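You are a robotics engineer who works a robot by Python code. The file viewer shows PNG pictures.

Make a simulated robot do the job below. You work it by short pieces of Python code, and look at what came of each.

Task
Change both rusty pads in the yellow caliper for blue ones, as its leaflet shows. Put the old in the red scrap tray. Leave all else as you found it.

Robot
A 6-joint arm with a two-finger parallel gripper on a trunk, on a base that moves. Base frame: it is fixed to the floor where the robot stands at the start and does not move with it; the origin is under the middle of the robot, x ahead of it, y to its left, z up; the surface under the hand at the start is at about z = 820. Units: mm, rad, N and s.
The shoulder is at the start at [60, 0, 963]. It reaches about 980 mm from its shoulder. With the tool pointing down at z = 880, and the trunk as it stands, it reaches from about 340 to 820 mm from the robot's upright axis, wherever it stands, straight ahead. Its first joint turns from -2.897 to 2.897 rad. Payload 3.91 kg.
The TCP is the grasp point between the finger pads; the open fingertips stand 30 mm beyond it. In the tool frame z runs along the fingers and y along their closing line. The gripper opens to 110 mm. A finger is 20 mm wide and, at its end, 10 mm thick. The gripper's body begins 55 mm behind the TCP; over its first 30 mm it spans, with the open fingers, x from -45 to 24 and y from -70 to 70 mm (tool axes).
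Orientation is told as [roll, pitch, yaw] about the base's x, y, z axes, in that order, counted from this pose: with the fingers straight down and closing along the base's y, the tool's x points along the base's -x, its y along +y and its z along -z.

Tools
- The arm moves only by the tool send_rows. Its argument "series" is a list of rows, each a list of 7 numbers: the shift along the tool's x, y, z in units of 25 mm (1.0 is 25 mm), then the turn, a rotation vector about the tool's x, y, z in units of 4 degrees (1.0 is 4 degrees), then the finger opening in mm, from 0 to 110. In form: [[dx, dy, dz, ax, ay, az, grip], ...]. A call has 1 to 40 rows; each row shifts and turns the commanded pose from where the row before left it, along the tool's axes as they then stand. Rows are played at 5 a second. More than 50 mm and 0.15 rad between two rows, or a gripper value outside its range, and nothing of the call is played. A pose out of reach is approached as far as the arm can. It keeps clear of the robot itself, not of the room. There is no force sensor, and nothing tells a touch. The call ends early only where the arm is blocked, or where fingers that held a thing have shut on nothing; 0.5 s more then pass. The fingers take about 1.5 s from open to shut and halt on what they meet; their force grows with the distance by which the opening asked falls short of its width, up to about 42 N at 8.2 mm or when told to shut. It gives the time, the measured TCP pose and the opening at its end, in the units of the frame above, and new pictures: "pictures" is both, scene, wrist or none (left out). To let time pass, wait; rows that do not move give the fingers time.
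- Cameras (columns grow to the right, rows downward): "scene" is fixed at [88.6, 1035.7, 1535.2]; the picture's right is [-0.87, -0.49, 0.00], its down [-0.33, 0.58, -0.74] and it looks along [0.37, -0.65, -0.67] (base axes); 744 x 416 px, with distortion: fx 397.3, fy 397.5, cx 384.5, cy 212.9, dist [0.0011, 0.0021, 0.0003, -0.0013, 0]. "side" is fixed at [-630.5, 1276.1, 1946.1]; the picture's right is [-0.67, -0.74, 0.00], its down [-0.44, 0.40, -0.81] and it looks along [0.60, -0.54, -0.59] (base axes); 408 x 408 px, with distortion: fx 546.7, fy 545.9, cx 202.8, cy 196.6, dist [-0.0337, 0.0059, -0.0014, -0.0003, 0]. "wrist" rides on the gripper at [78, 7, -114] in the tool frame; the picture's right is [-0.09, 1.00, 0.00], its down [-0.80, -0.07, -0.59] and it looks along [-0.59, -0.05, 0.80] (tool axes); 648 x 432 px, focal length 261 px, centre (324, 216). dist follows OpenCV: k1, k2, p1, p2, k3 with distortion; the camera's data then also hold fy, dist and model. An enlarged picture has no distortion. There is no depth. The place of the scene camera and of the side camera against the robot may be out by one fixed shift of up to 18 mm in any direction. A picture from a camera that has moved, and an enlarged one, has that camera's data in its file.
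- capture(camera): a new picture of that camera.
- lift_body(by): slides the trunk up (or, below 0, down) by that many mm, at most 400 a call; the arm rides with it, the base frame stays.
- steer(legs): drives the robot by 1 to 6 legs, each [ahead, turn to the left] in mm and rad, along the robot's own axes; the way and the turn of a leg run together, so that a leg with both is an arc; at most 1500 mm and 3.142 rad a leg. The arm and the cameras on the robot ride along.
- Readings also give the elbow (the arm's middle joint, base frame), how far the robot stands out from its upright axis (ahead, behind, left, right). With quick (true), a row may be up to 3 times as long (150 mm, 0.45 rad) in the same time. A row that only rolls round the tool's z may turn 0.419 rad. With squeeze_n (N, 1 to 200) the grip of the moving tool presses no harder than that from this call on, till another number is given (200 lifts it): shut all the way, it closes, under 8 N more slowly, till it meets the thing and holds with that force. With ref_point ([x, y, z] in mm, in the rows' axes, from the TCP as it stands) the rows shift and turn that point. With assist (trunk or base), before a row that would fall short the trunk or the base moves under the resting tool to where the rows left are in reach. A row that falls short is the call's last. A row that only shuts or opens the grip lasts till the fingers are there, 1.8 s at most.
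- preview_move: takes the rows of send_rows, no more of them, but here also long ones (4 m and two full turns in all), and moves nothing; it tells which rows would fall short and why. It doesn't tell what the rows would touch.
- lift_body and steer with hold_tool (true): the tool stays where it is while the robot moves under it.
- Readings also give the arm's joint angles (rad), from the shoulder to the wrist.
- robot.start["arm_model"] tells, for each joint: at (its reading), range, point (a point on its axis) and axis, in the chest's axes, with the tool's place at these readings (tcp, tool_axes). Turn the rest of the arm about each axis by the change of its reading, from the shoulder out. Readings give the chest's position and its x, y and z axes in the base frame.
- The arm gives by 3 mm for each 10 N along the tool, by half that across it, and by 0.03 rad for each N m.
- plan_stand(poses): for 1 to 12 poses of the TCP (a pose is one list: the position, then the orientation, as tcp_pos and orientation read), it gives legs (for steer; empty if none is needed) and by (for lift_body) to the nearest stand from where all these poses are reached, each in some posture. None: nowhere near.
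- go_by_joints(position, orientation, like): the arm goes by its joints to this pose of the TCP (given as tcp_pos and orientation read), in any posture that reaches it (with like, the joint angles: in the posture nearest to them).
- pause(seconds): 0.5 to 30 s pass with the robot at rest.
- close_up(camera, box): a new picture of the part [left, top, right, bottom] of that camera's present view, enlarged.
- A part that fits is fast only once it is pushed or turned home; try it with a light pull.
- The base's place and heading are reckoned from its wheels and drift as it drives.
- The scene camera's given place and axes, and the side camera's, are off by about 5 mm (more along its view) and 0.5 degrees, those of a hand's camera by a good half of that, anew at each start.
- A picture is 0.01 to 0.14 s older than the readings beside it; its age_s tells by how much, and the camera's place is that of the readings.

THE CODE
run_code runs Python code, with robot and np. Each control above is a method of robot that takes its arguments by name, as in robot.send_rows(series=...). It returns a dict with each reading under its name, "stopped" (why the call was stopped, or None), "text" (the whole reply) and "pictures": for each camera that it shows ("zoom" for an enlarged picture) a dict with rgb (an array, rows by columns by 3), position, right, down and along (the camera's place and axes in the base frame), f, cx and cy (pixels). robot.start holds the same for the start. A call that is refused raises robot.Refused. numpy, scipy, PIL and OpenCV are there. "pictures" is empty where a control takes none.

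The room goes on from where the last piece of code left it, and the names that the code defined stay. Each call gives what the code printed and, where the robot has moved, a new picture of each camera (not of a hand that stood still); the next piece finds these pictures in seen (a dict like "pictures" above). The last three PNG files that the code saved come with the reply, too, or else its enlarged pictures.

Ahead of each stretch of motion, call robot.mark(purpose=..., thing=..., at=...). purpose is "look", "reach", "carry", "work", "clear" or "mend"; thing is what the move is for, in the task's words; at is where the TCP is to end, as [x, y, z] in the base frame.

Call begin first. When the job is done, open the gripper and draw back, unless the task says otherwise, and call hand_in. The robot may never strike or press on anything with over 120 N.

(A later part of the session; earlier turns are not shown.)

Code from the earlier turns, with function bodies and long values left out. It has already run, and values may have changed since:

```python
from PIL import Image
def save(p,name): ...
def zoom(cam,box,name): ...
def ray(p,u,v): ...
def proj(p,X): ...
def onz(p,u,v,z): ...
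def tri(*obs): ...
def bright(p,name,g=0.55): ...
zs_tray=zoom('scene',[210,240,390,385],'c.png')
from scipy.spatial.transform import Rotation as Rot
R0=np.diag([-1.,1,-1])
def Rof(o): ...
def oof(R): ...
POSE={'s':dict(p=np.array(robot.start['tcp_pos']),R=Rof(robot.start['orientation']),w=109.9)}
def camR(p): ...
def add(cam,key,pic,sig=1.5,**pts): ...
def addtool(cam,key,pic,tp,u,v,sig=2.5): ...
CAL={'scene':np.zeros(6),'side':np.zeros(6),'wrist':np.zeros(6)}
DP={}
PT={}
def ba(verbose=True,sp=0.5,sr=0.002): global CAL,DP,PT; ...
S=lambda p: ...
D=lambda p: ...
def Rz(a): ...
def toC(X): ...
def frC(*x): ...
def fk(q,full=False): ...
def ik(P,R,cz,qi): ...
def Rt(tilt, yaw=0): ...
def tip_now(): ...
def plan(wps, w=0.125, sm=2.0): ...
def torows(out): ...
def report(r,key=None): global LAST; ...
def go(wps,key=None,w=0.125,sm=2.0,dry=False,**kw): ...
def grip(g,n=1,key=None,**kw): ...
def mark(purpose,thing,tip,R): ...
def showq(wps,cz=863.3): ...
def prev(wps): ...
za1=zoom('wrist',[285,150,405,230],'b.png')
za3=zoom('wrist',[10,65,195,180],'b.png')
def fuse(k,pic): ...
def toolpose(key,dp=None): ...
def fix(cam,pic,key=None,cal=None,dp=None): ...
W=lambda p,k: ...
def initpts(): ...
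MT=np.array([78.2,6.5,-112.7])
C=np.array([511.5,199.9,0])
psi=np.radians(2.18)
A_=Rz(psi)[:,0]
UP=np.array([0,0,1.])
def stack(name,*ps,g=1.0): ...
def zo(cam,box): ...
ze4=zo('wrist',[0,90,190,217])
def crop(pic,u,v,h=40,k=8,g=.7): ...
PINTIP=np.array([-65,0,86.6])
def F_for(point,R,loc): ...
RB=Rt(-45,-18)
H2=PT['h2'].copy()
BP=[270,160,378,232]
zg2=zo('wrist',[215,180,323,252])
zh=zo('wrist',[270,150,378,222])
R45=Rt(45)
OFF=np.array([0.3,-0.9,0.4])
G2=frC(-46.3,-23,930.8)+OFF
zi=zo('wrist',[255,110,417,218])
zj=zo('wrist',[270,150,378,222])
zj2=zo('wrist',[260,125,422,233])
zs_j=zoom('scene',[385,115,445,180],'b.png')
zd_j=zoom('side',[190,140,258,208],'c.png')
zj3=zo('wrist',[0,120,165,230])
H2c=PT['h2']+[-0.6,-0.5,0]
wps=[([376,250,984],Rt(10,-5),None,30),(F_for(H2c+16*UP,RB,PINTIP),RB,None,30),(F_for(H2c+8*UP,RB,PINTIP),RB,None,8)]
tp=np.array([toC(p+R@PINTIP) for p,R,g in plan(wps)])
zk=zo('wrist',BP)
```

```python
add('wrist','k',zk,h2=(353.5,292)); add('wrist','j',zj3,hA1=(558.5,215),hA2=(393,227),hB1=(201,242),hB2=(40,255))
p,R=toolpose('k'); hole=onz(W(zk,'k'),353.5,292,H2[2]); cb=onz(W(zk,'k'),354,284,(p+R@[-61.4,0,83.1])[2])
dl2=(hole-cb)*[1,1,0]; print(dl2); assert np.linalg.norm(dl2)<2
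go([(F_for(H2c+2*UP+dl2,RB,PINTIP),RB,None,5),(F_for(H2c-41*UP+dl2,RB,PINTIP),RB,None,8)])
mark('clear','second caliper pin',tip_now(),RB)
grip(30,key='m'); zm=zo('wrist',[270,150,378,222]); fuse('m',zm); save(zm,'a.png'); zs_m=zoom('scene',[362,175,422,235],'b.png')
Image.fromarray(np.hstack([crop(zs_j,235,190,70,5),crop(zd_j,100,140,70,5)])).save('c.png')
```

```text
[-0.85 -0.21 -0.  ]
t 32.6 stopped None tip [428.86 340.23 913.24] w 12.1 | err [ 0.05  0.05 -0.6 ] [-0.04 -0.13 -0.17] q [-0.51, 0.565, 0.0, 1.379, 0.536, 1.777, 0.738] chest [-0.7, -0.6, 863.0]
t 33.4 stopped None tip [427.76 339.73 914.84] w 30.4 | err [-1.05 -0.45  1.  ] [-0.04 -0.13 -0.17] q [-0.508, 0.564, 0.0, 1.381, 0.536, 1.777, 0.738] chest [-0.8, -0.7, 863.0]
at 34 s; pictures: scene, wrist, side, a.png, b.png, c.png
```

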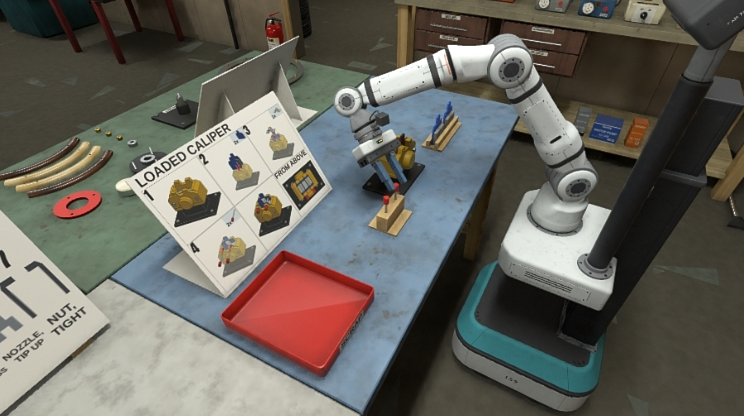

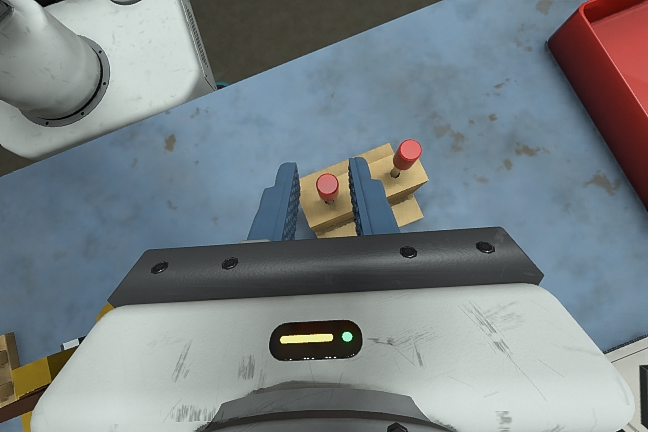

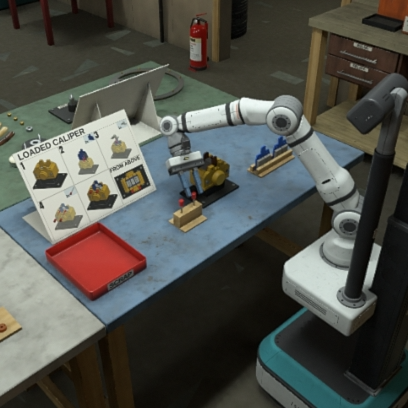

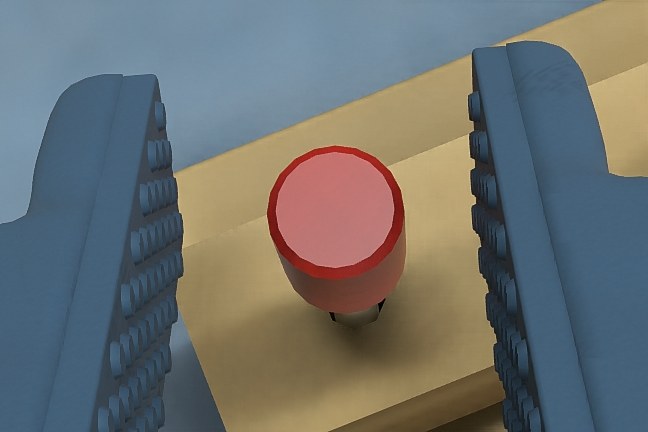

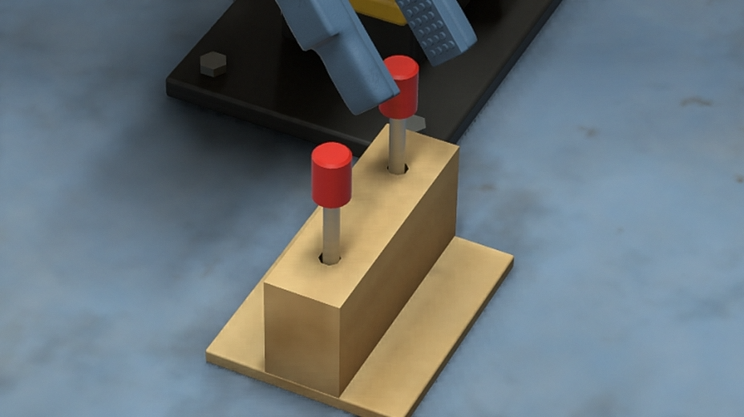

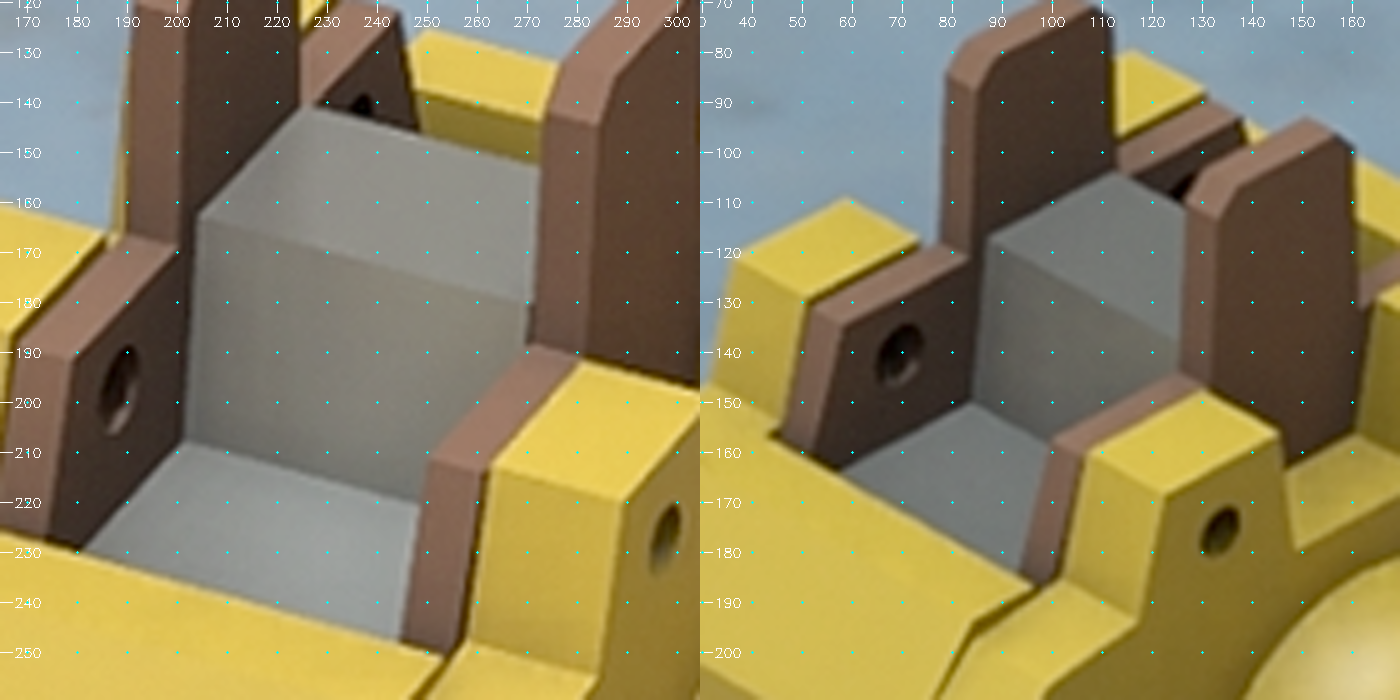

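```python
ba(False)
print(toC(PT['eh1']),toC(PT['eh2']))
for n,a,b in [('clip top +x+y',(204.5,162.5),(87,117)),('clip top +x-y',(226,141),(112,104)),('clip foot',(201.5,208),(84,150)),('far pad hole',(188.5,197),(69.5,140.5)),('far sh',(180,192),(58,134.5)),('far sh back',(169,189),(51,130.5)),('near sh front',(250.5,211),(100,157.5)),('near sh back',(261.5,214),(107,161))]:
    X,r=tri((S(zs_j),*a),(D(zd_j),*b)); print(n,toC(X),r)
def onx(p,u,v,x):
    o,d=ray(p,u,v); t=(x-(o-C)@A_)/(d@A_); return o+t*d
wa=W(za1,'a')
print('far pad holes',toC(onz(wa,201,288,937.3)),toC(onz(wa,448,272,937.3)))
for n,uv in [('near sh a',(129,172)),('near sh b',(133,192)),('near sh c',(524,143)),('near sh d',(522,164)),('far sh a',(156,320)),('far sh b',(158,338)),('far sh c',(505,296)),('far sh d',(504,314))]: print(n,toC(onz(wa,*uv,945.5)))
for n,uv in [('near tab',(285,275)),('near tab',(391,267))]: print(n,toC(onx(wa,*uv,-22)))
for n,uv in [('far tab',(290,423)),('far tab',(386,416))]: print(n,toC(onx(wa,*uv,17)))
for n,uv in [('wing',(123,245)),('wing',(520,216))]: print(n,toC(onz(wa,*uv,926)))
for n in('hA1','hA2','hB1','hB2','rmm','rmp','rpp','rtmp'): print(n,toC(PT[n]))
wj=W(zj3,'j'); xa=toC(PT['hA1'])[0]
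for uv in [(428,335),(438,345),(498,340),(509,329),(517,246),(430,253),(357,259),(590,241),(613,176),(343,194),(69,358),(77,368),(137,364),(147,353),(159,274)]: print(uv,toC(onx(wj,*uv,xa)))
we=W(ze4,'e')
print('lining',toC(tri((wj,320,172),(we,137,263),(W(za3,'a'),209,246))[0]),toC(tri((wj,574,152),(we,352,246),(W(za3,'a'),439,224))[0]))
```

```text
[-34.65  23.12 937.21] [-35.01 -22.71 937.33]
clip top +x+y [ 15.39  10.56 947.63] [0.06 0.06]
clip top +x-y [ 14.63  -8.68 948.12] [0.16 0.16]
clip foot [ 15.49  12.83 926.25] [0.15 0.15]
far pad hole [ 16.53  23.33 937.17] [0.07 0.07]
far sh [ 15.6  33.3 945.8] [0.16 0.16]
far sh back [ 20.36  34.2  946.56] [0.28 0.28]
near sh front [-16.74  31.95 944.92] [0. 0.]
near sh back [-21.44  31.1  944.36] [0.02 0.02]
far pad holes [ 17.15 -23.07 937.3 ] [ 17.48  23.11 937.3 ]
near sh a [-22.09 -31.73 945.5 ]
near sh b [-17.48 -31.64 945.5 ]
near sh c [-22.09  32.04 945.5 ]
near sh d [-17.41  32.17 945.5 ]
far sh a [ 15.78 -31.42 945.5 ]
far sh b [ 21.04 -31.61 945.5 ]
far sh c [ 15.76  32.26 945.5 ]
far sh d [ 20.9   32.52 945.5 ]
near tab [-22.    -7.75 969.99]
near tab [-22.     8.23 969.87]
far tab [ 17.    -8.27 969.7 ]
far tab [ 17.     8.3  969.54]
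wing [ 15.98 -37.82 926.  ]
wing [ 15.76  38.08 926.  ]
hA1 [ -37.58 -216.95  885.09]
hA2 [ -37.6  -262.97  885.11]
hB1 [ -37.67 -316.92  885.11]
hB2 [ -38.09 -362.91  885.38]
rmm [ -74.88 -389.33  825.69]
rmp [ -75.01 -189.97  825.66]
rpp [  -5.07 -190.47  825.76]
rtmp [ -60.41 -190.26  848.17]
(428, 335) [ -37.58 -250.96  915.41]
(438, 345) [ -37.58 -248.02  918.3 ]
(498, 340) [ -37.58 -231.63  918.1 ]
(509, 329) [ -37.58 -228.79  915.35]
(517, 246) [ -37.58 -227.84  892.91]
(430, 253) [ -37.58 -251.94  893.04]
(357, 259) [ -37.58 -272.31  893.18]
(590, 241) [ -37.58 -207.76  893.05]
(613, 176) [ -37.58 -202.17  875.51]
(343, 194) [ -37.58 -277.76  874.63]
(69, 358) [ -37.58 -351.38  914.7 ]
(77, 368) [ -37.58 -348.74  917.6 ]
(137, 364) [ -37.58 -331.76  917.67]
(147, 353) [ -37.58 -329.26  914.85]
(159, 274) [ -37.58 -328.29  893.22]
lining [ -46.56 -275.44  871.53] [ -47.67 -205.2   872.14]
at 34 s; pictures: none, as the robot has not moved
```

```python
RV=Rt(0); OFF=np.array([0,-0.8,0.5])
GC=frC(-0.5,0.5,932)+OFF
mark('reach','spring clip',GC,RV)
wps=[(tip_now()+[4,0,32],RB,30,14),(frC(-25,70,990),Rt(-18,-7),36,30),(frC(-0.5,0.5,992)+OFF,RV,38,25),(GC+20*UP,RV,38,14),(GC,RV,38,8)]
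go(wps,dry=True); go(wps,key='n')
zn=zo('wrist',[235,110,415,230]); fuse('n',zn); save(zn,'a.png'); zs_n=zoom('scene',[368,115,428,175],'b.png')
zn2=zo('wrist',[180,0,450,180]); save(zn2,'c.png')
```

```text
17 every row is in reach
t 37.2 stopped None tip [511.53 200.74 931.2 ] w 36.9 | err [ 0.52  1.22 -1.3 ] [-0.11 -0.06  0.05] q [-0.419, 0.236, 0.0, 1.646, -0.003, 1.262, 0.382] chest [-0.8, -0.7, 863.0]
at 37 s; pictures: scene, wrist, side, a.png, b.png, c.png
```

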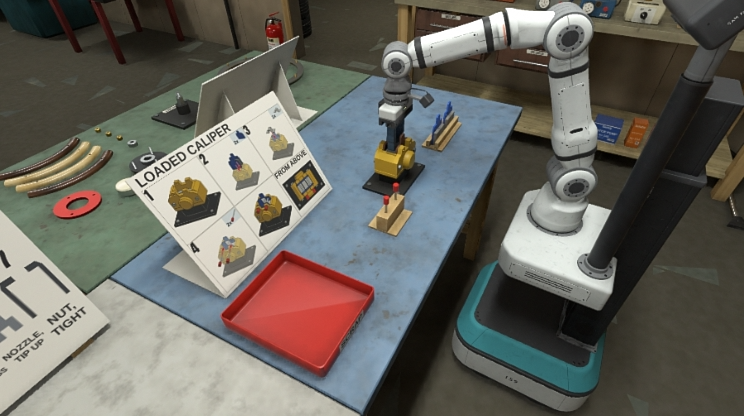

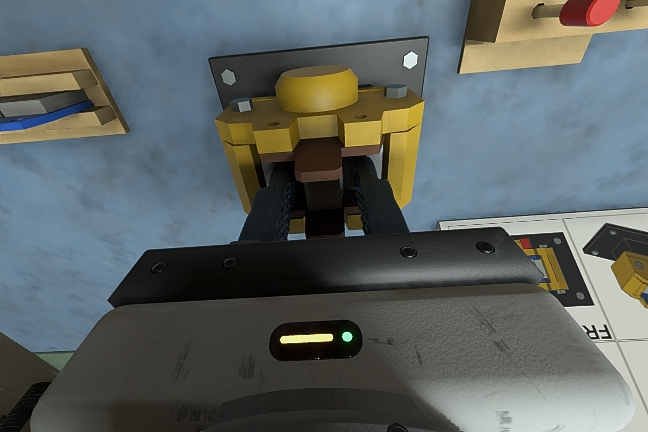

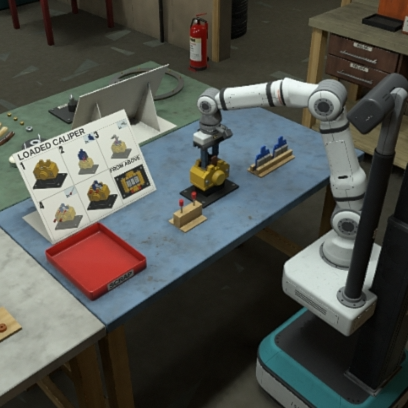

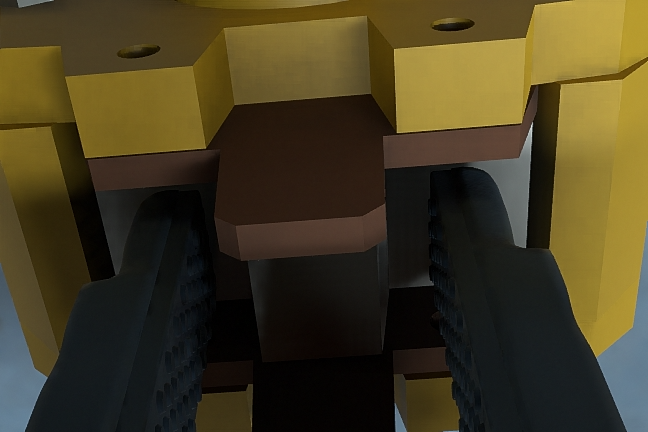

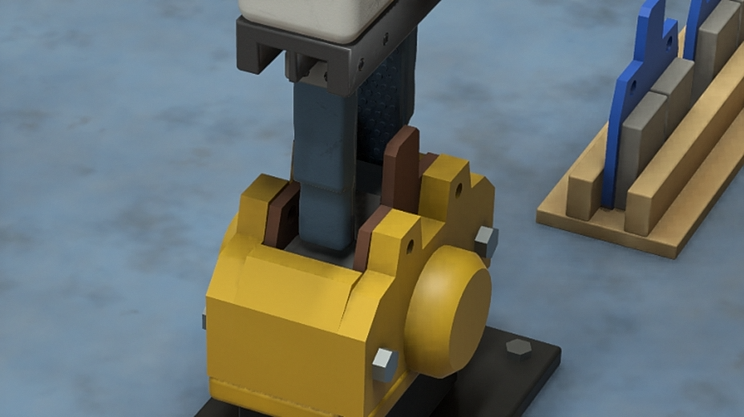

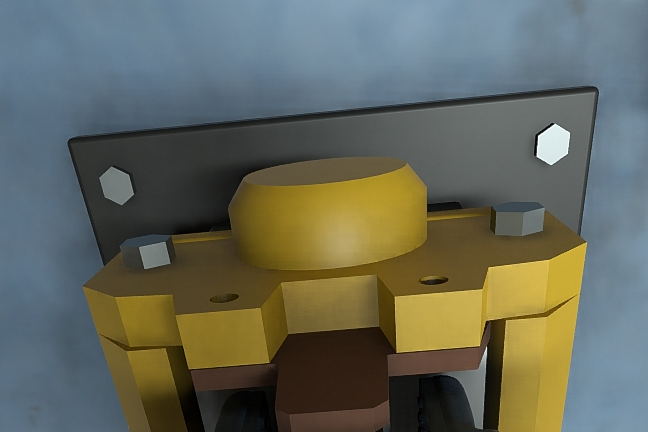

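```python
add('wrist','n',zn,eh2=(138.5,50.5),eh1=(453,24),e2a=(66,76),e2b=(193,66),e2c=(205,148),e2d=(85,157),e1a=(394,49),e1b=(526,38),e1c=(522,123),e1d=(397,133))
add('wrist','n',zn2,sig=1,bmm=(115.5,186),bmp=(553,144),c2=(83,286),c1=(586,241))
print('tab',toC(onz(W(zn,'n'),237,226,970)),toC(onz(W(zn,'n'),364,251,970)),'clip',toC(onz(W(zn,'n'),262,362,948)),toC(onz(W(zn,'n'),382,353,948)))
grip(0,squeeze_n=25)
PARK=frC(-125,0,828)
mark('carry','spring clip',PARK,RV)
go([(GC+15*UP,RV,None,6),(GC+62*UP,RV,None,14)],key='o')
zo1=zo('wrist',[235,110,415,230]); fuse('o',zo1); bright(zo1,'a.png',.7); zs_o=zoom('scene',[368,105,428,165],'b.png'); zd_o=zoom('side',[175,120,243,188],'c.png')
```

```text
tab [-22.02  -7.87 970.  ] [-17.16   7.77 970.  ] clip [ 14.49 -10.16 948.  ] [ 14.34   9.9  948.  ]
t 38.4 stopped None tip [510.73 200.17 930.5 ] w 22.4 | err [-0.28  0.62 -2.  ] [-0.06 -0.06  0.05] q [-0.419, 0.234, 0.0, 1.649, -0.002, 1.258, 0.382] chest [-0.9, -0.7, 863.0]
t 40.3 stopped None tip [511.53 199.64 994.3 ] w 22.4 | err [ 0.52  0.12 -0.2 ] [-0.11 -0.06  0.05] q [-0.417, 0.215, 0.0, 1.503, -0.003, 1.424, 0.38] chest [-0.8, -0.7, 863.0]
at 40 s; pictures: scene, wrist, side, a.png, b.png, c.png
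```

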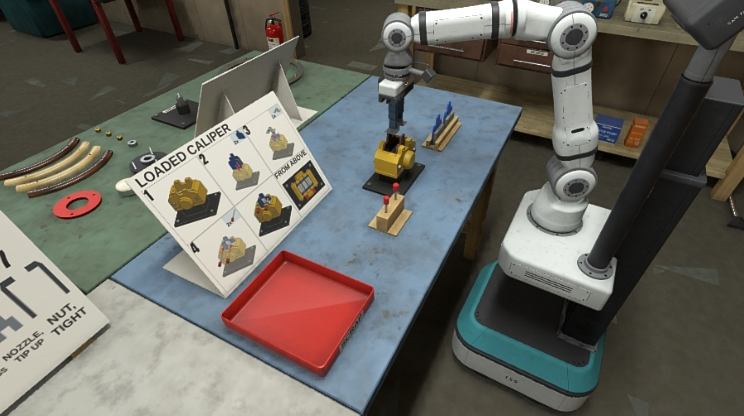

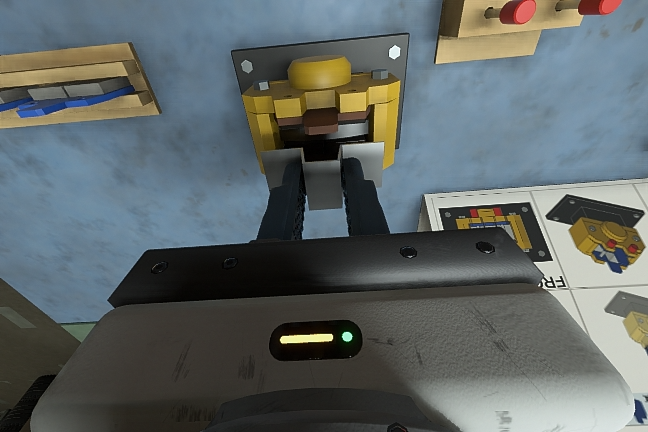

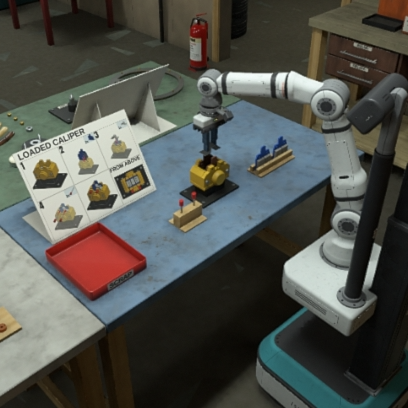

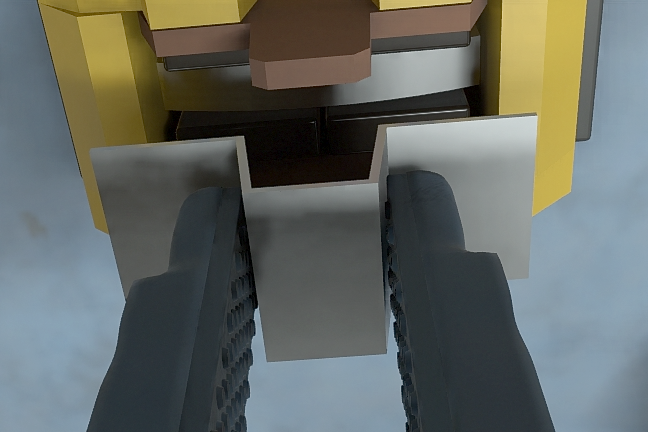

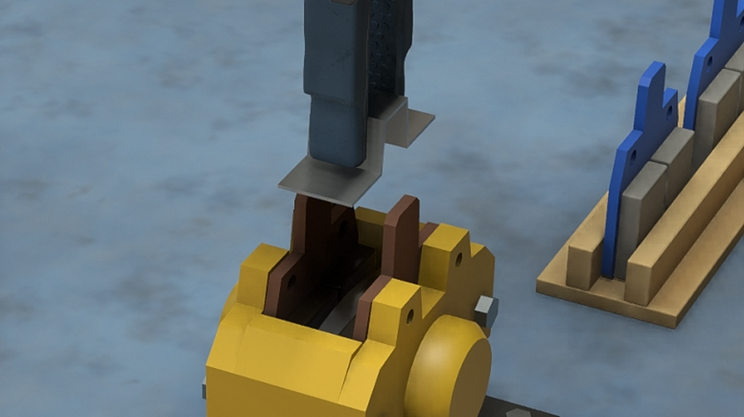

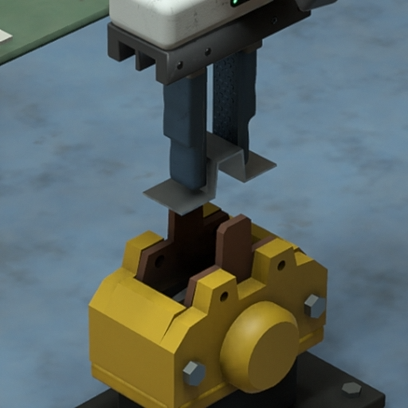

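```python
zo2=zo('wrist',[255,80,390,170]); bright(zo2,'c.png',.6)
ba(False); p,R=toolpose('o'); wo=W(zo1,'o')
cs=[tri((wo,528,278),(S(zs_o),278,184),(D(zd_o),142,194)),tri((wo,537,115),(S(zs_o),353,206),(D(zd_o),183,214)),tri((wo,91,149),(S(zs_o),435,115),(D(zd_o),277,165))]
for X,r in cs: print(R.T@(X-p),r)
print(PT['fmm'],PT['rmp'],PT['bmm'])
below=np.mean([(R.T@(X-p))[2] for X,r in cs])-30+1.0; print('below',below); assert 4<below<10
PARK=frC(-125,0,820.3+below+0.8)
wps=[(frC(-105,0,990),RV,None,30),(PARK+50*UP,RV,None,30),(PARK+10*UP,RV,None,18),(PARK,RV,None,5)]
go(wps,dry=True); go(wps,key='p')
zp=zo('wrist',[235,110,415,230]); fuse('p',zp)
mark('clear','spring clip',tip_now(),RV)
grip(38,key='q'); zq=zo('wrist',[235,110,415,230]); fuse('q',zq); stack('a.png',zp,zq); zs_q=zoom('scene',[400,150,460,210],'b.png')
```

```text
[-15.31  37.42  35.5 ] [0.07 0.56 0.61]
[16.04 37.14 35.53] [0.41 0.3  0.43]
[ 16.08 -37.26  35.28] [0.15 0.43 0.38]
[397.13 315.91 823.69] [443.55   7.19 825.6 ] [469.08 123.35 832.84]
below 6.436633784180749
14 every row is in reach
t 43.4 stopped None tip [386.56 196.27 828.3 ] w 22.4 | err [-0.09  1.15  0.76] [-0.05 -0.12  0.05] q [-0.539, 0.068, 0.0, 2.162, -0.003, 0.911, 0.504] chest [-0.8, -0.7, 863.0]
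t 44.2 stopped None tip [386.63 196.34 828.1 ] w 37.5 | err [0.01 1.25 0.56] [-0.11 -0.06  0.05] q [-0.539, 0.07, 0.0, 2.162, -0.003, 0.911, 0.504] chest [-0.9, -0.7, 863.0]
at 44 s; pictures: scene, wrist, side, c.png, a.png, b.png
```

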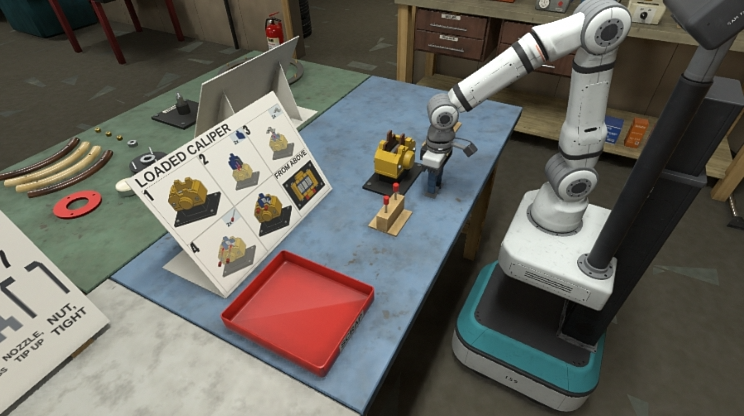

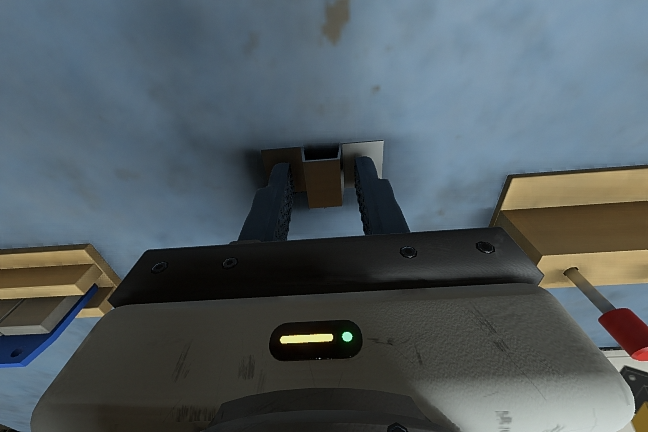

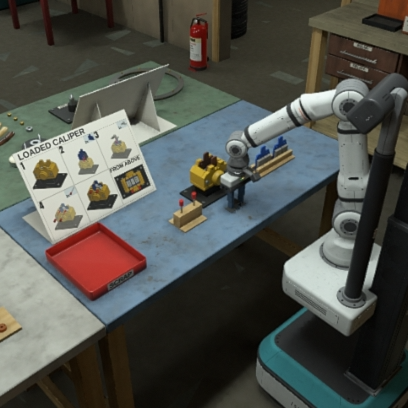

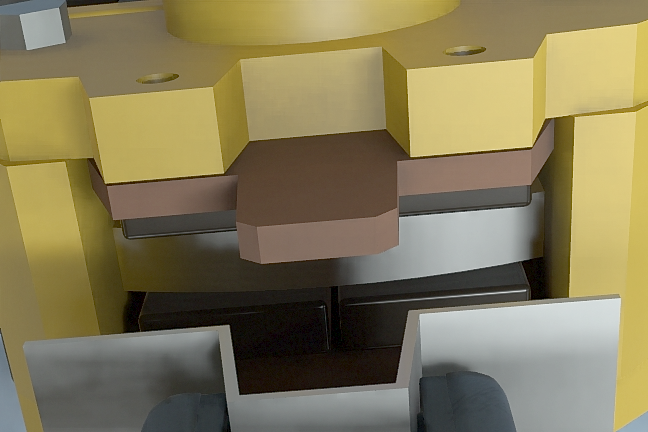

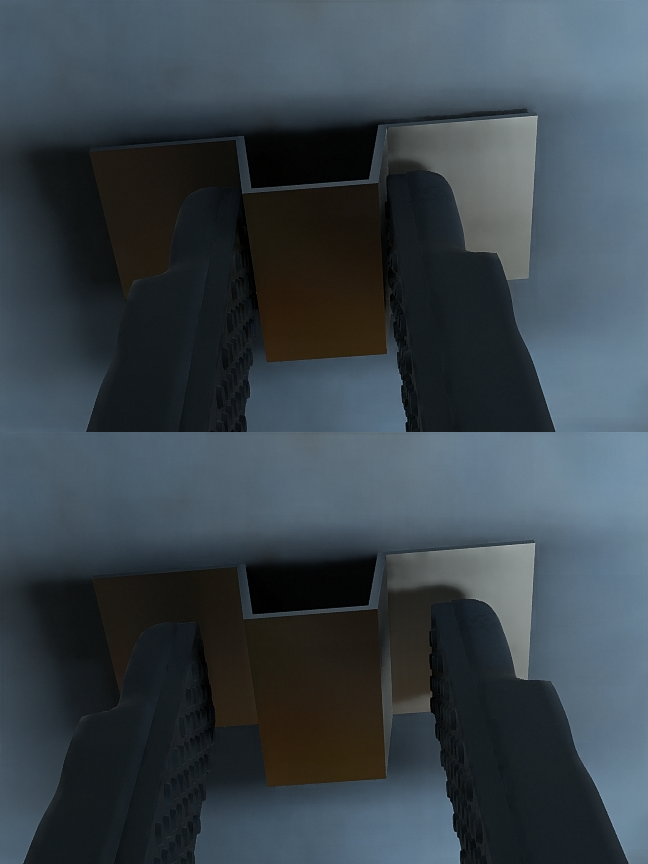

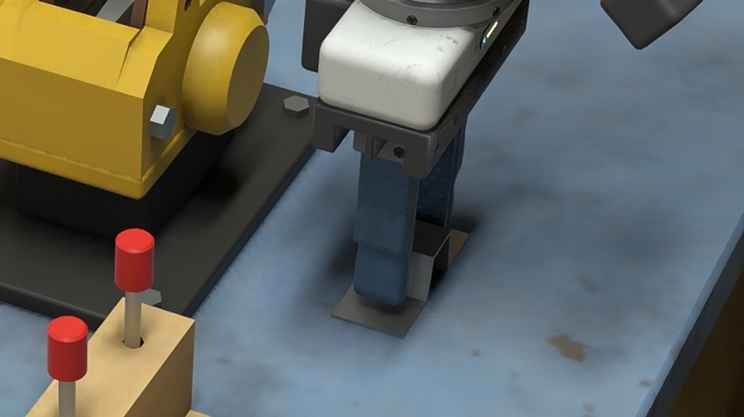

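```python
RM=Rt(0,-90); RP=Rt(0,90)
GN=frC(-19.6,0,950)+OFF
mark('reach','near rusty pad',GN,RM)
wps=[(PARK+32*UP,RV,38,16),(frC(-90,0,985),Rt(0,-60),26,30),(GN+36*UP,RM,22,25),(GN,RM,22,10)]
go(wps,dry=True); go(wps,key='r',w=0.14)
zr=zo('wrist',[235,90,445,230]); fuse('r',zr); bright(zr,'a.png',.7); zs_r=zoom('scene',[368,115,428,175],'b.png')
zr2=zo('wrist',[215,0,485,180]); save(zr2,'c.png')
```

```text
21 every row is in reach
t 48.5 stopped None tip [492.07 198.59 950.4 ] w 22.6 | err [ 0.19  0.15 -0.1 ] [ 0.17  0.06 -0.01] q [-0.431, 0.182, 0.0, 1.665, 0.002, 1.297, 1.962] chest [-0.8, -0.7, 863.0]
at 48 s; pictures: scene, wrist, side, a.png, b.png, c.png
```

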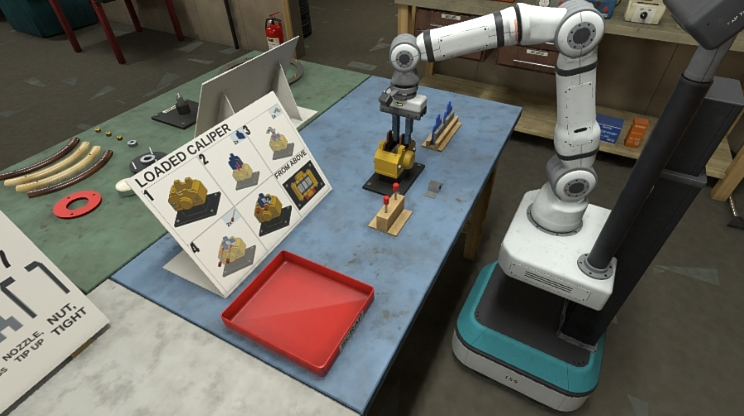

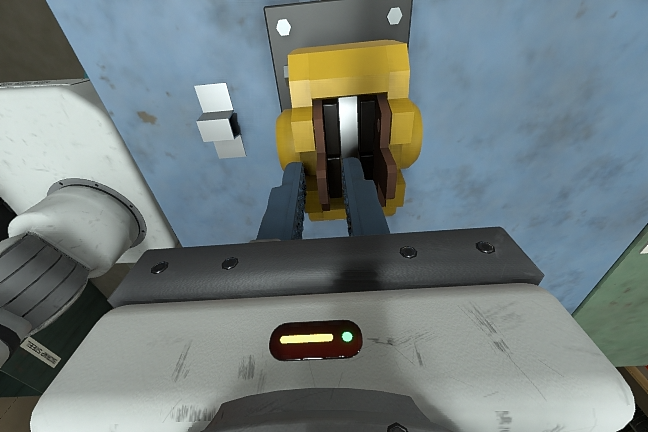

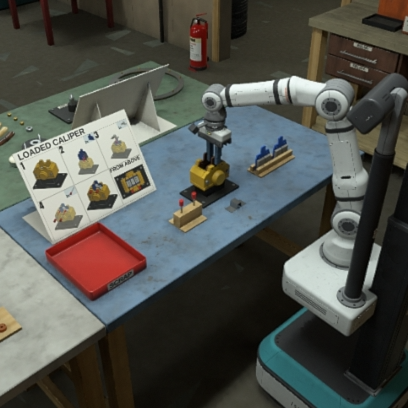

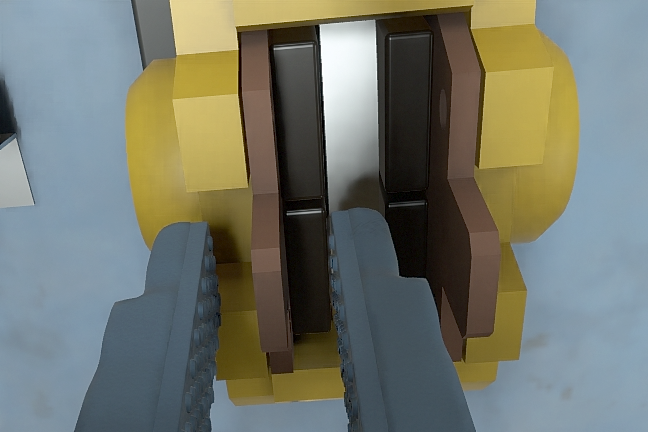

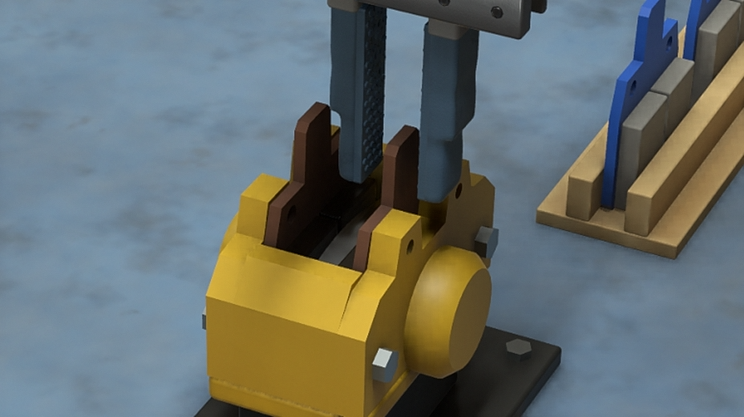

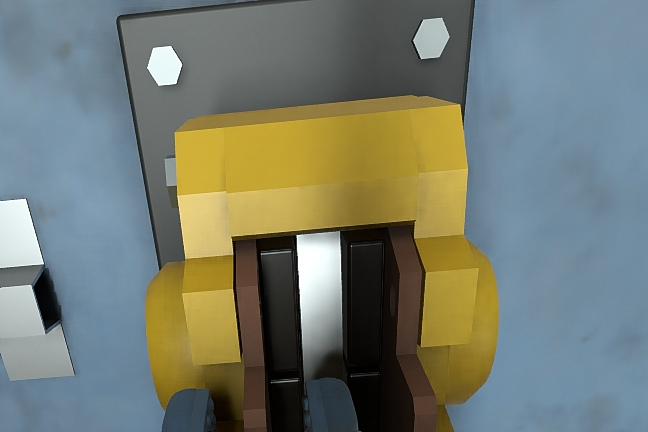

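```python
add('wrist','r',zr,e1b=(173,99),e1c=(239,94),e1d=(248,186),e1a=(186,191),f1b=(485,72),f1c=(553,66),f1d=(542,164),f1a=(479,168),f2a=(467,363),f2d=(519,359))
add('wrist','r',zr2,sig=1,bmp=(164,65.5),bpp=(432,38),c1=(175,132))
add('wrist','o',zo2,eh2=(157.5,78),eh1=(465,50.5),e2a=(90,97),e2b=(214,86),e2c=(222,173),e2d=(105,183),e1a=(407,69),e1b=(534,58),e1c=(531,147),e1d=(410,156))
initpts(); ba(False); print(CAL['wrist'][:3],np.degrees(CAL['wrist'][3:]),DP['r'])
for n in ['eh1','eh2','e1a','e1b','e1c','e1d','e2a','e2b','e2c','e2d','f1a','f1b','f1c','f1d','f2a','f2d']: print(n,toC(PT[n]))
wr=W(zr,'r'); p,R=toolpose('r'); print('F',toC(p+30*R[:,2]),np.degrees(Rot.from_matrix(R@RM.T).as_rotvec()))
print('tab',toC(onz(wr,253,272,970.5)),toC(onz(wr,281,271,970.5)),toC(onz(wr,262,351,970.5)))
for z in (905,915,920): print('rotor',z,toC(onz(wr,322,100,z)),toC(onz(wr,378,100,z)))
print('pocket',toC(onz(wr,236,27,933)),toC(onz(wr,471,6,933)))
grip(0,squeeze_n=200)
mark('carry','near rusty pad',[510,697,883],Rt(0))
go([(GN+15*UP,RM,None,6),(GN+60*UP,RM,None,12),(GN+110*UP,RM,None,20)],key='t')
zt=zo('wrist',[250,60,430,180]); fuse('t',zt); bright(zt,'a.png',.7); zs_t=zoom('scene',[368,92,428,160],'b.png'); zd_t=zoom('side',[175,110,243,178],'c.png')
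```

```text
[-0.33  3.51 -0.14] [-0.1   0.37 -0.1 ] [ 0.38 -0.05  0.16 -0.   -0.    0.  ]
eh1 [-34.93  23.17 937.08]
eh2 [-35.01 -22.75 937.16]
e1a [-34.89  14.21 945.72]
e1b [-34.91  32.14 946.04]
e1c [-22.79  32.08 945.83]
e1d [-22.85  14.13 945.76]
e2a [-35.01 -31.82 945.83]
e2b [-34.99 -13.7  946.08]
e2c [-22.92 -13.95 945.92]
e2d [-22.95 -31.82 945.98]
f1a [ 22.01  14.07 945.77]
f1b [ 21.78  32.15 945.91]
f1c [ 33.8   32.18 946.01]
f1d [ 33.99  14.02 945.68]
f2a [ 22.32 -31.75 945.75]
f2d [ 34.03 -31.82 945.8 ]
F [-19.07   0.1  950.8 ] [0.12 0.03 0.03]
tab [-21.99   8.56 970.5 ] [-17.09   8.34 970.5 ] [-21.94  -8.11 970.5 ]
rotor 905 [ -6.18  17.14 905.  ] [  6.84  16.05 905.  ]
rotor 915 [ -6.54  20.19 915.  ] [  5.79  19.16 915.  ]
rotor 920 [ -6.72  21.71 920.  ] [  5.27  20.71 920.  ]
pocket [-22.74  40.57 933.  ] [ 21.29  40.56 933.  ]
t 49.2 stopped None tip [492.01 198.56 950.3 ] w 4.4 | err [ 0.19  0.15 -0.2 ] [ 0.11  0.18 -0.13] q [-0.429, 0.182, 0.0, 1.667, 0.002, 1.295, 1.963] chest [-0.8, -0.7, 863.0]
t 51.8 stopped None tip [ 491.31  199.26 1061.1 ] w 4.3 | err [-0.51  0.85  0.6 ] [0.11 0.18 0.1 ] q [-0.431, 0.173, 0.0, 1.377, 0.002, 1.593, 1.965] chest [-0.6, -0.6, 863.0]
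at 52 s; pictures: scene, wrist, side, a.png, b.png, c.png
```

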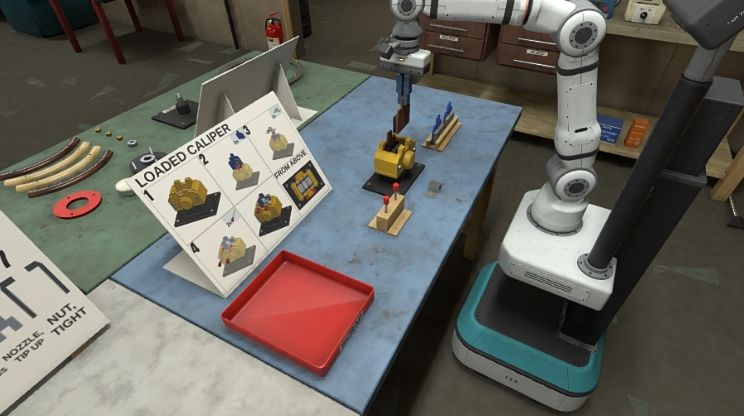

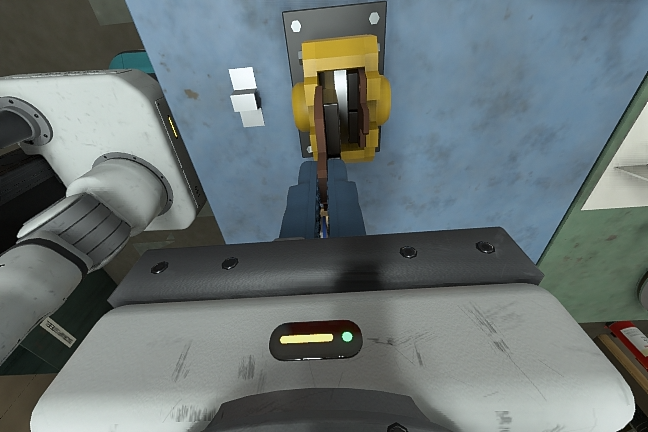

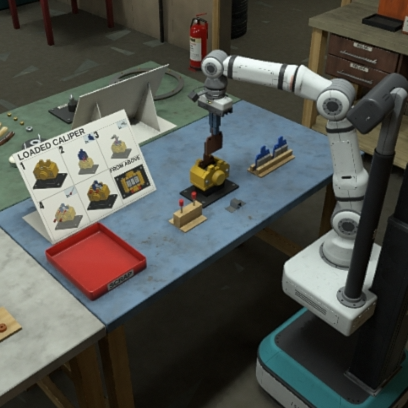

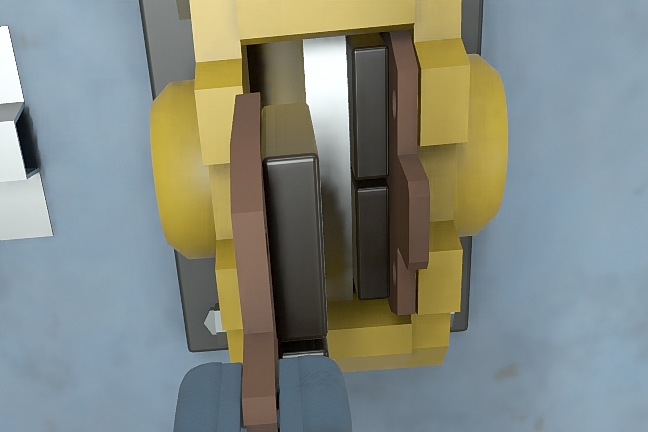

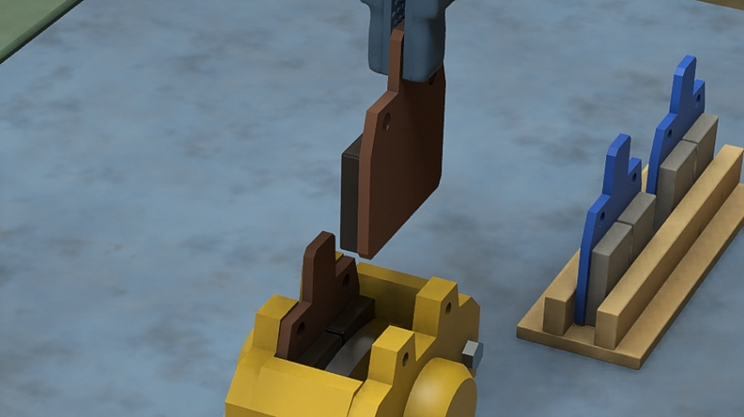

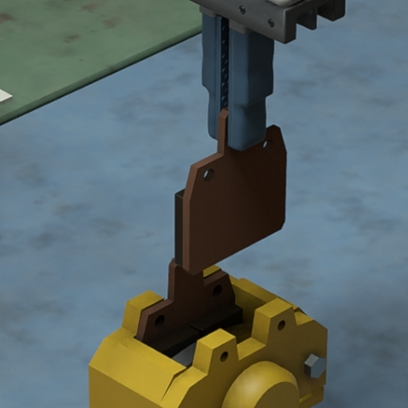

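```python
wt=W(zt,'t'); p,R=toolpose('t')
for n,o in [('bottom corner',[(S(zs_t),369,259),(D(zd_t),193,275)]),('bottom corner2',[(S(zs_t),436,188),(D(zd_t),282,227)]),('hole',[(S(zs_t),387,121),(D(zd_t),209,176)]),('side low',[(wt,235,95),(S(zs_t),366,257),(D(zd_t),189,273)])]:
    X,r=tri(*o); print(n,R.T@(X-p),r)
zd_tray=zoom('side',[38,205,152,319],'a.png')
st=S(zs_tray)
print([onz(st,*uv,858) for uv in [(322,29),(585,135),(437,367),(144,217)]])
print([onz(st,*uv,823) for uv in [(332,60),(568,163),(172,233)]])
def Rtray(t): return Rz(psi)@Rot.from_euler('x',np.radians(t)).as_matrix()@R0
RT=Rtray(48); print(RT[:,2])
PB=np.array([0,-2.5,103.])
T1=F_for([515,752,824.5],RT,PB); print(T1)
wps=[([505,430,1045],Rt(0,-45)@Rot.from_euler('x',-np.radians(20)).as_matrix(),None,36),(T1+[0,-25,75],RT,None,36),(T1+12*UP,RT,None,20),(T1,RT,None,6)]
for p,R,g in plan(wps): print(p+R@PB,p+R@[0,-70,-55],p+R@MT)
go(wps,dry=True)
```

```text
bottom corner [ 33.4   -0.84 102.84] [0.09 0.09]
bottom corner2 [-38.65   0.64 104.22] [0.93 0.93]
hole [23.62 -2.83 43.27] [0.29 0.29]
side low [38.06 -2.3  98.92] [0.63 0.69 0.09]
[array([581.24, 612.51, 858.  ]), array([347.42, 600.74, 858.  ]), array([338.1 , 796.36, 858.  ]), array([573.97, 806.38, 858.  ])]
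[array([578.15, 612.81, 823.  ]), array([359.4 , 606.34, 823.  ]), array([572.63, 794.09, 823.  ])]
[-0.03  0.74 -0.67]
[517.   699.46 875.2 ]
[490.77 207.16 986.9 ] [ 421.54  201.76 1144.06] [ 491.96  284.56 1203.08]
[494.54 232.31 985.29] [ 420.8   218.72 1139.88] [ 482.3   305.9  1202.45]
[499.56 267.27 983.23] [ 420.88  241.92 1133.86] [ 469.39  333.84 1200.91]
[504.35 302.62 981.36] [ 422.25  265.13 1127.55] [ 457.11  360.21 1198.55]
[508.87 338.27 979.66] [ 424.92  288.44 1121.04] [ 445.7   385.06 1195.4 ]
[513.07 374.19 978.13] [ 428.88  312.   1114.39] [ 435.36  408.52 1191.45]
[516.91 410.33 976.75] [ 434.11  335.96 1107.65] [ 426.28  430.73 1186.74]
[519.91 447.23 972.84] [ 440.66  359.85 1097.76] [ 419.44  450.4  1179.29]
[521.56 485.17 964.44] [ 448.57  383.48 1082.13] [ 415.72  466.85 1167.38]
[522.12 523.5  953.72] [ 457.67  407.62 1062.98] [ 414.7   481.6  1152.29]
[522.06 561.57 943.31] [ 467.74  432.99 1043.5 ] [ 415.59  496.37 1136.02]
[521.4  599.28 933.18] [ 478.65  459.71 1023.81] [ 418.4   511.42 1118.64]
[520.18 636.56 923.29] [ 490.27  487.87 1004.02] [ 423.12  527.03 1100.23]
[518.44 673.35 913.61] [502.43 517.54 984.24] [ 429.69  543.44 1080.86]
[516.42 707.3  903.4 ] [513.97 546.8  964.68] [ 437.32  560.05 1060.83]
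[515.19 728.66 889.51] [520.26 566.41 945.8 ] [ 442.01  572.75 1041.36]
[515.   737.95 871.91] [521.18 575.48 927.47] [ 442.73  580.81 1022.93]
[515.   745.16 853.72] [521.18 582.69 909.28] [ 442.73  588.02 1004.74]
[515.   750.27 839.11] [521.18 587.8  894.67] [442.73 593.13 990.13]
[515.   752.   830.28] [521.18 589.53 885.84] [442.73 594.86 981.3 ]
[515.   752.   826.02] [521.18 589.53 881.58] [442.73 594.86 977.04]
[515.  752.  824.5] [521.18 589.53 880.06] [442.73 594.86 975.52]
22 every row is in reach
at 52 s; pictures: scene, wrist, side, a.png
```

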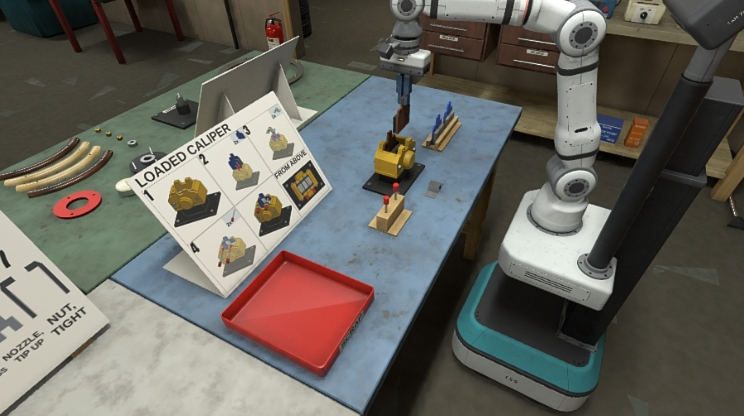

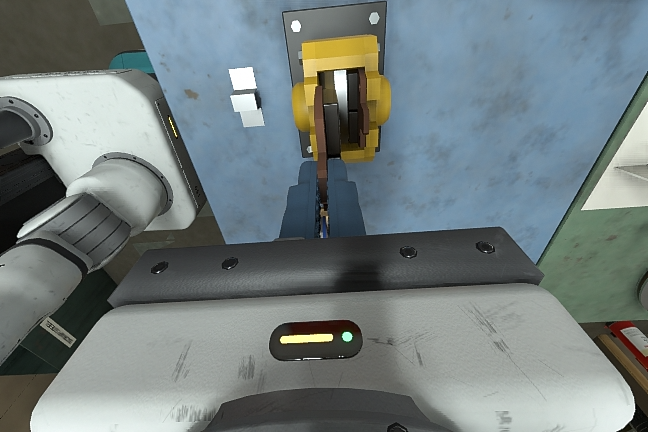

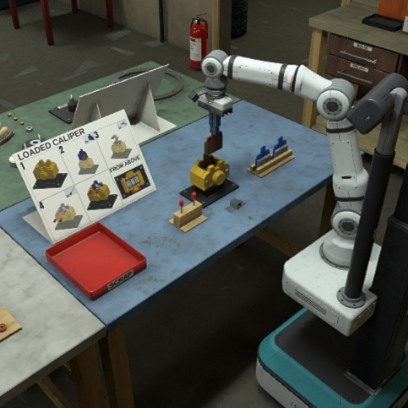

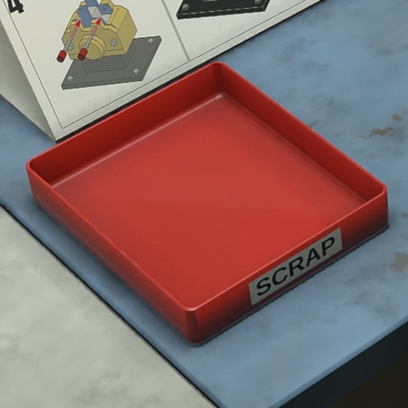

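```python
fl=[tri((st,332,60),(D(zd_tray),221,94)),tri((st,172,233),(D(zd_tray),50,187))]; print(fl, tri((st,322,29),(D(zd_tray),218,61)),tri((st,437,367),(D(zd_tray),192,312)))
RT=Rtray(46); T1=F_for([508,752,826],RT,PB)
mark('carry','near rusty pad',T1,RT)
wps=[([502,430,1050],Rt(0,-45)@Rot.from_euler('x',-np.radians(20)).as_matrix(),None,36),(T1+[0,-25,75],RT,None,36),(T1+12*UP,RT,None,20),(T1,RT,None,6)]
go(wps,key='u')
zu=zo('wrist',[200,40,470,220]); fuse('u',zu); save(zu,'a.png'); zs_u=zoom('scene',[225,250,335,350],'b.png'); zd_u=zoom('side',[40,190,140,290],'c.png')
```

```text
[(array([572.79, 618.35, 829.9 ]), array([1.17, 1.17])), (array([571.31, 793.57, 824.77]), array([1.11, 1.11]))] (array([579.8 , 613.76, 859.9 ]), array([0.04, 0.04])) (array([338.3 , 796.69, 857.51]), array([0.48, 0.48]))
t 56.6 stopped None tip [511.34 702.76 877.36] w 4.3 | err [ 1.45  1.6  -1.05] [-0.28 -0.07  0.17] q [-0.864, 0.883, 0.0, 0.911, 0.71, 0.84, 0.476] chest [-0.7, -0.5, 863.0]
at 57 s; pictures: scene, wrist, side, a.png, b.png, c.png
```

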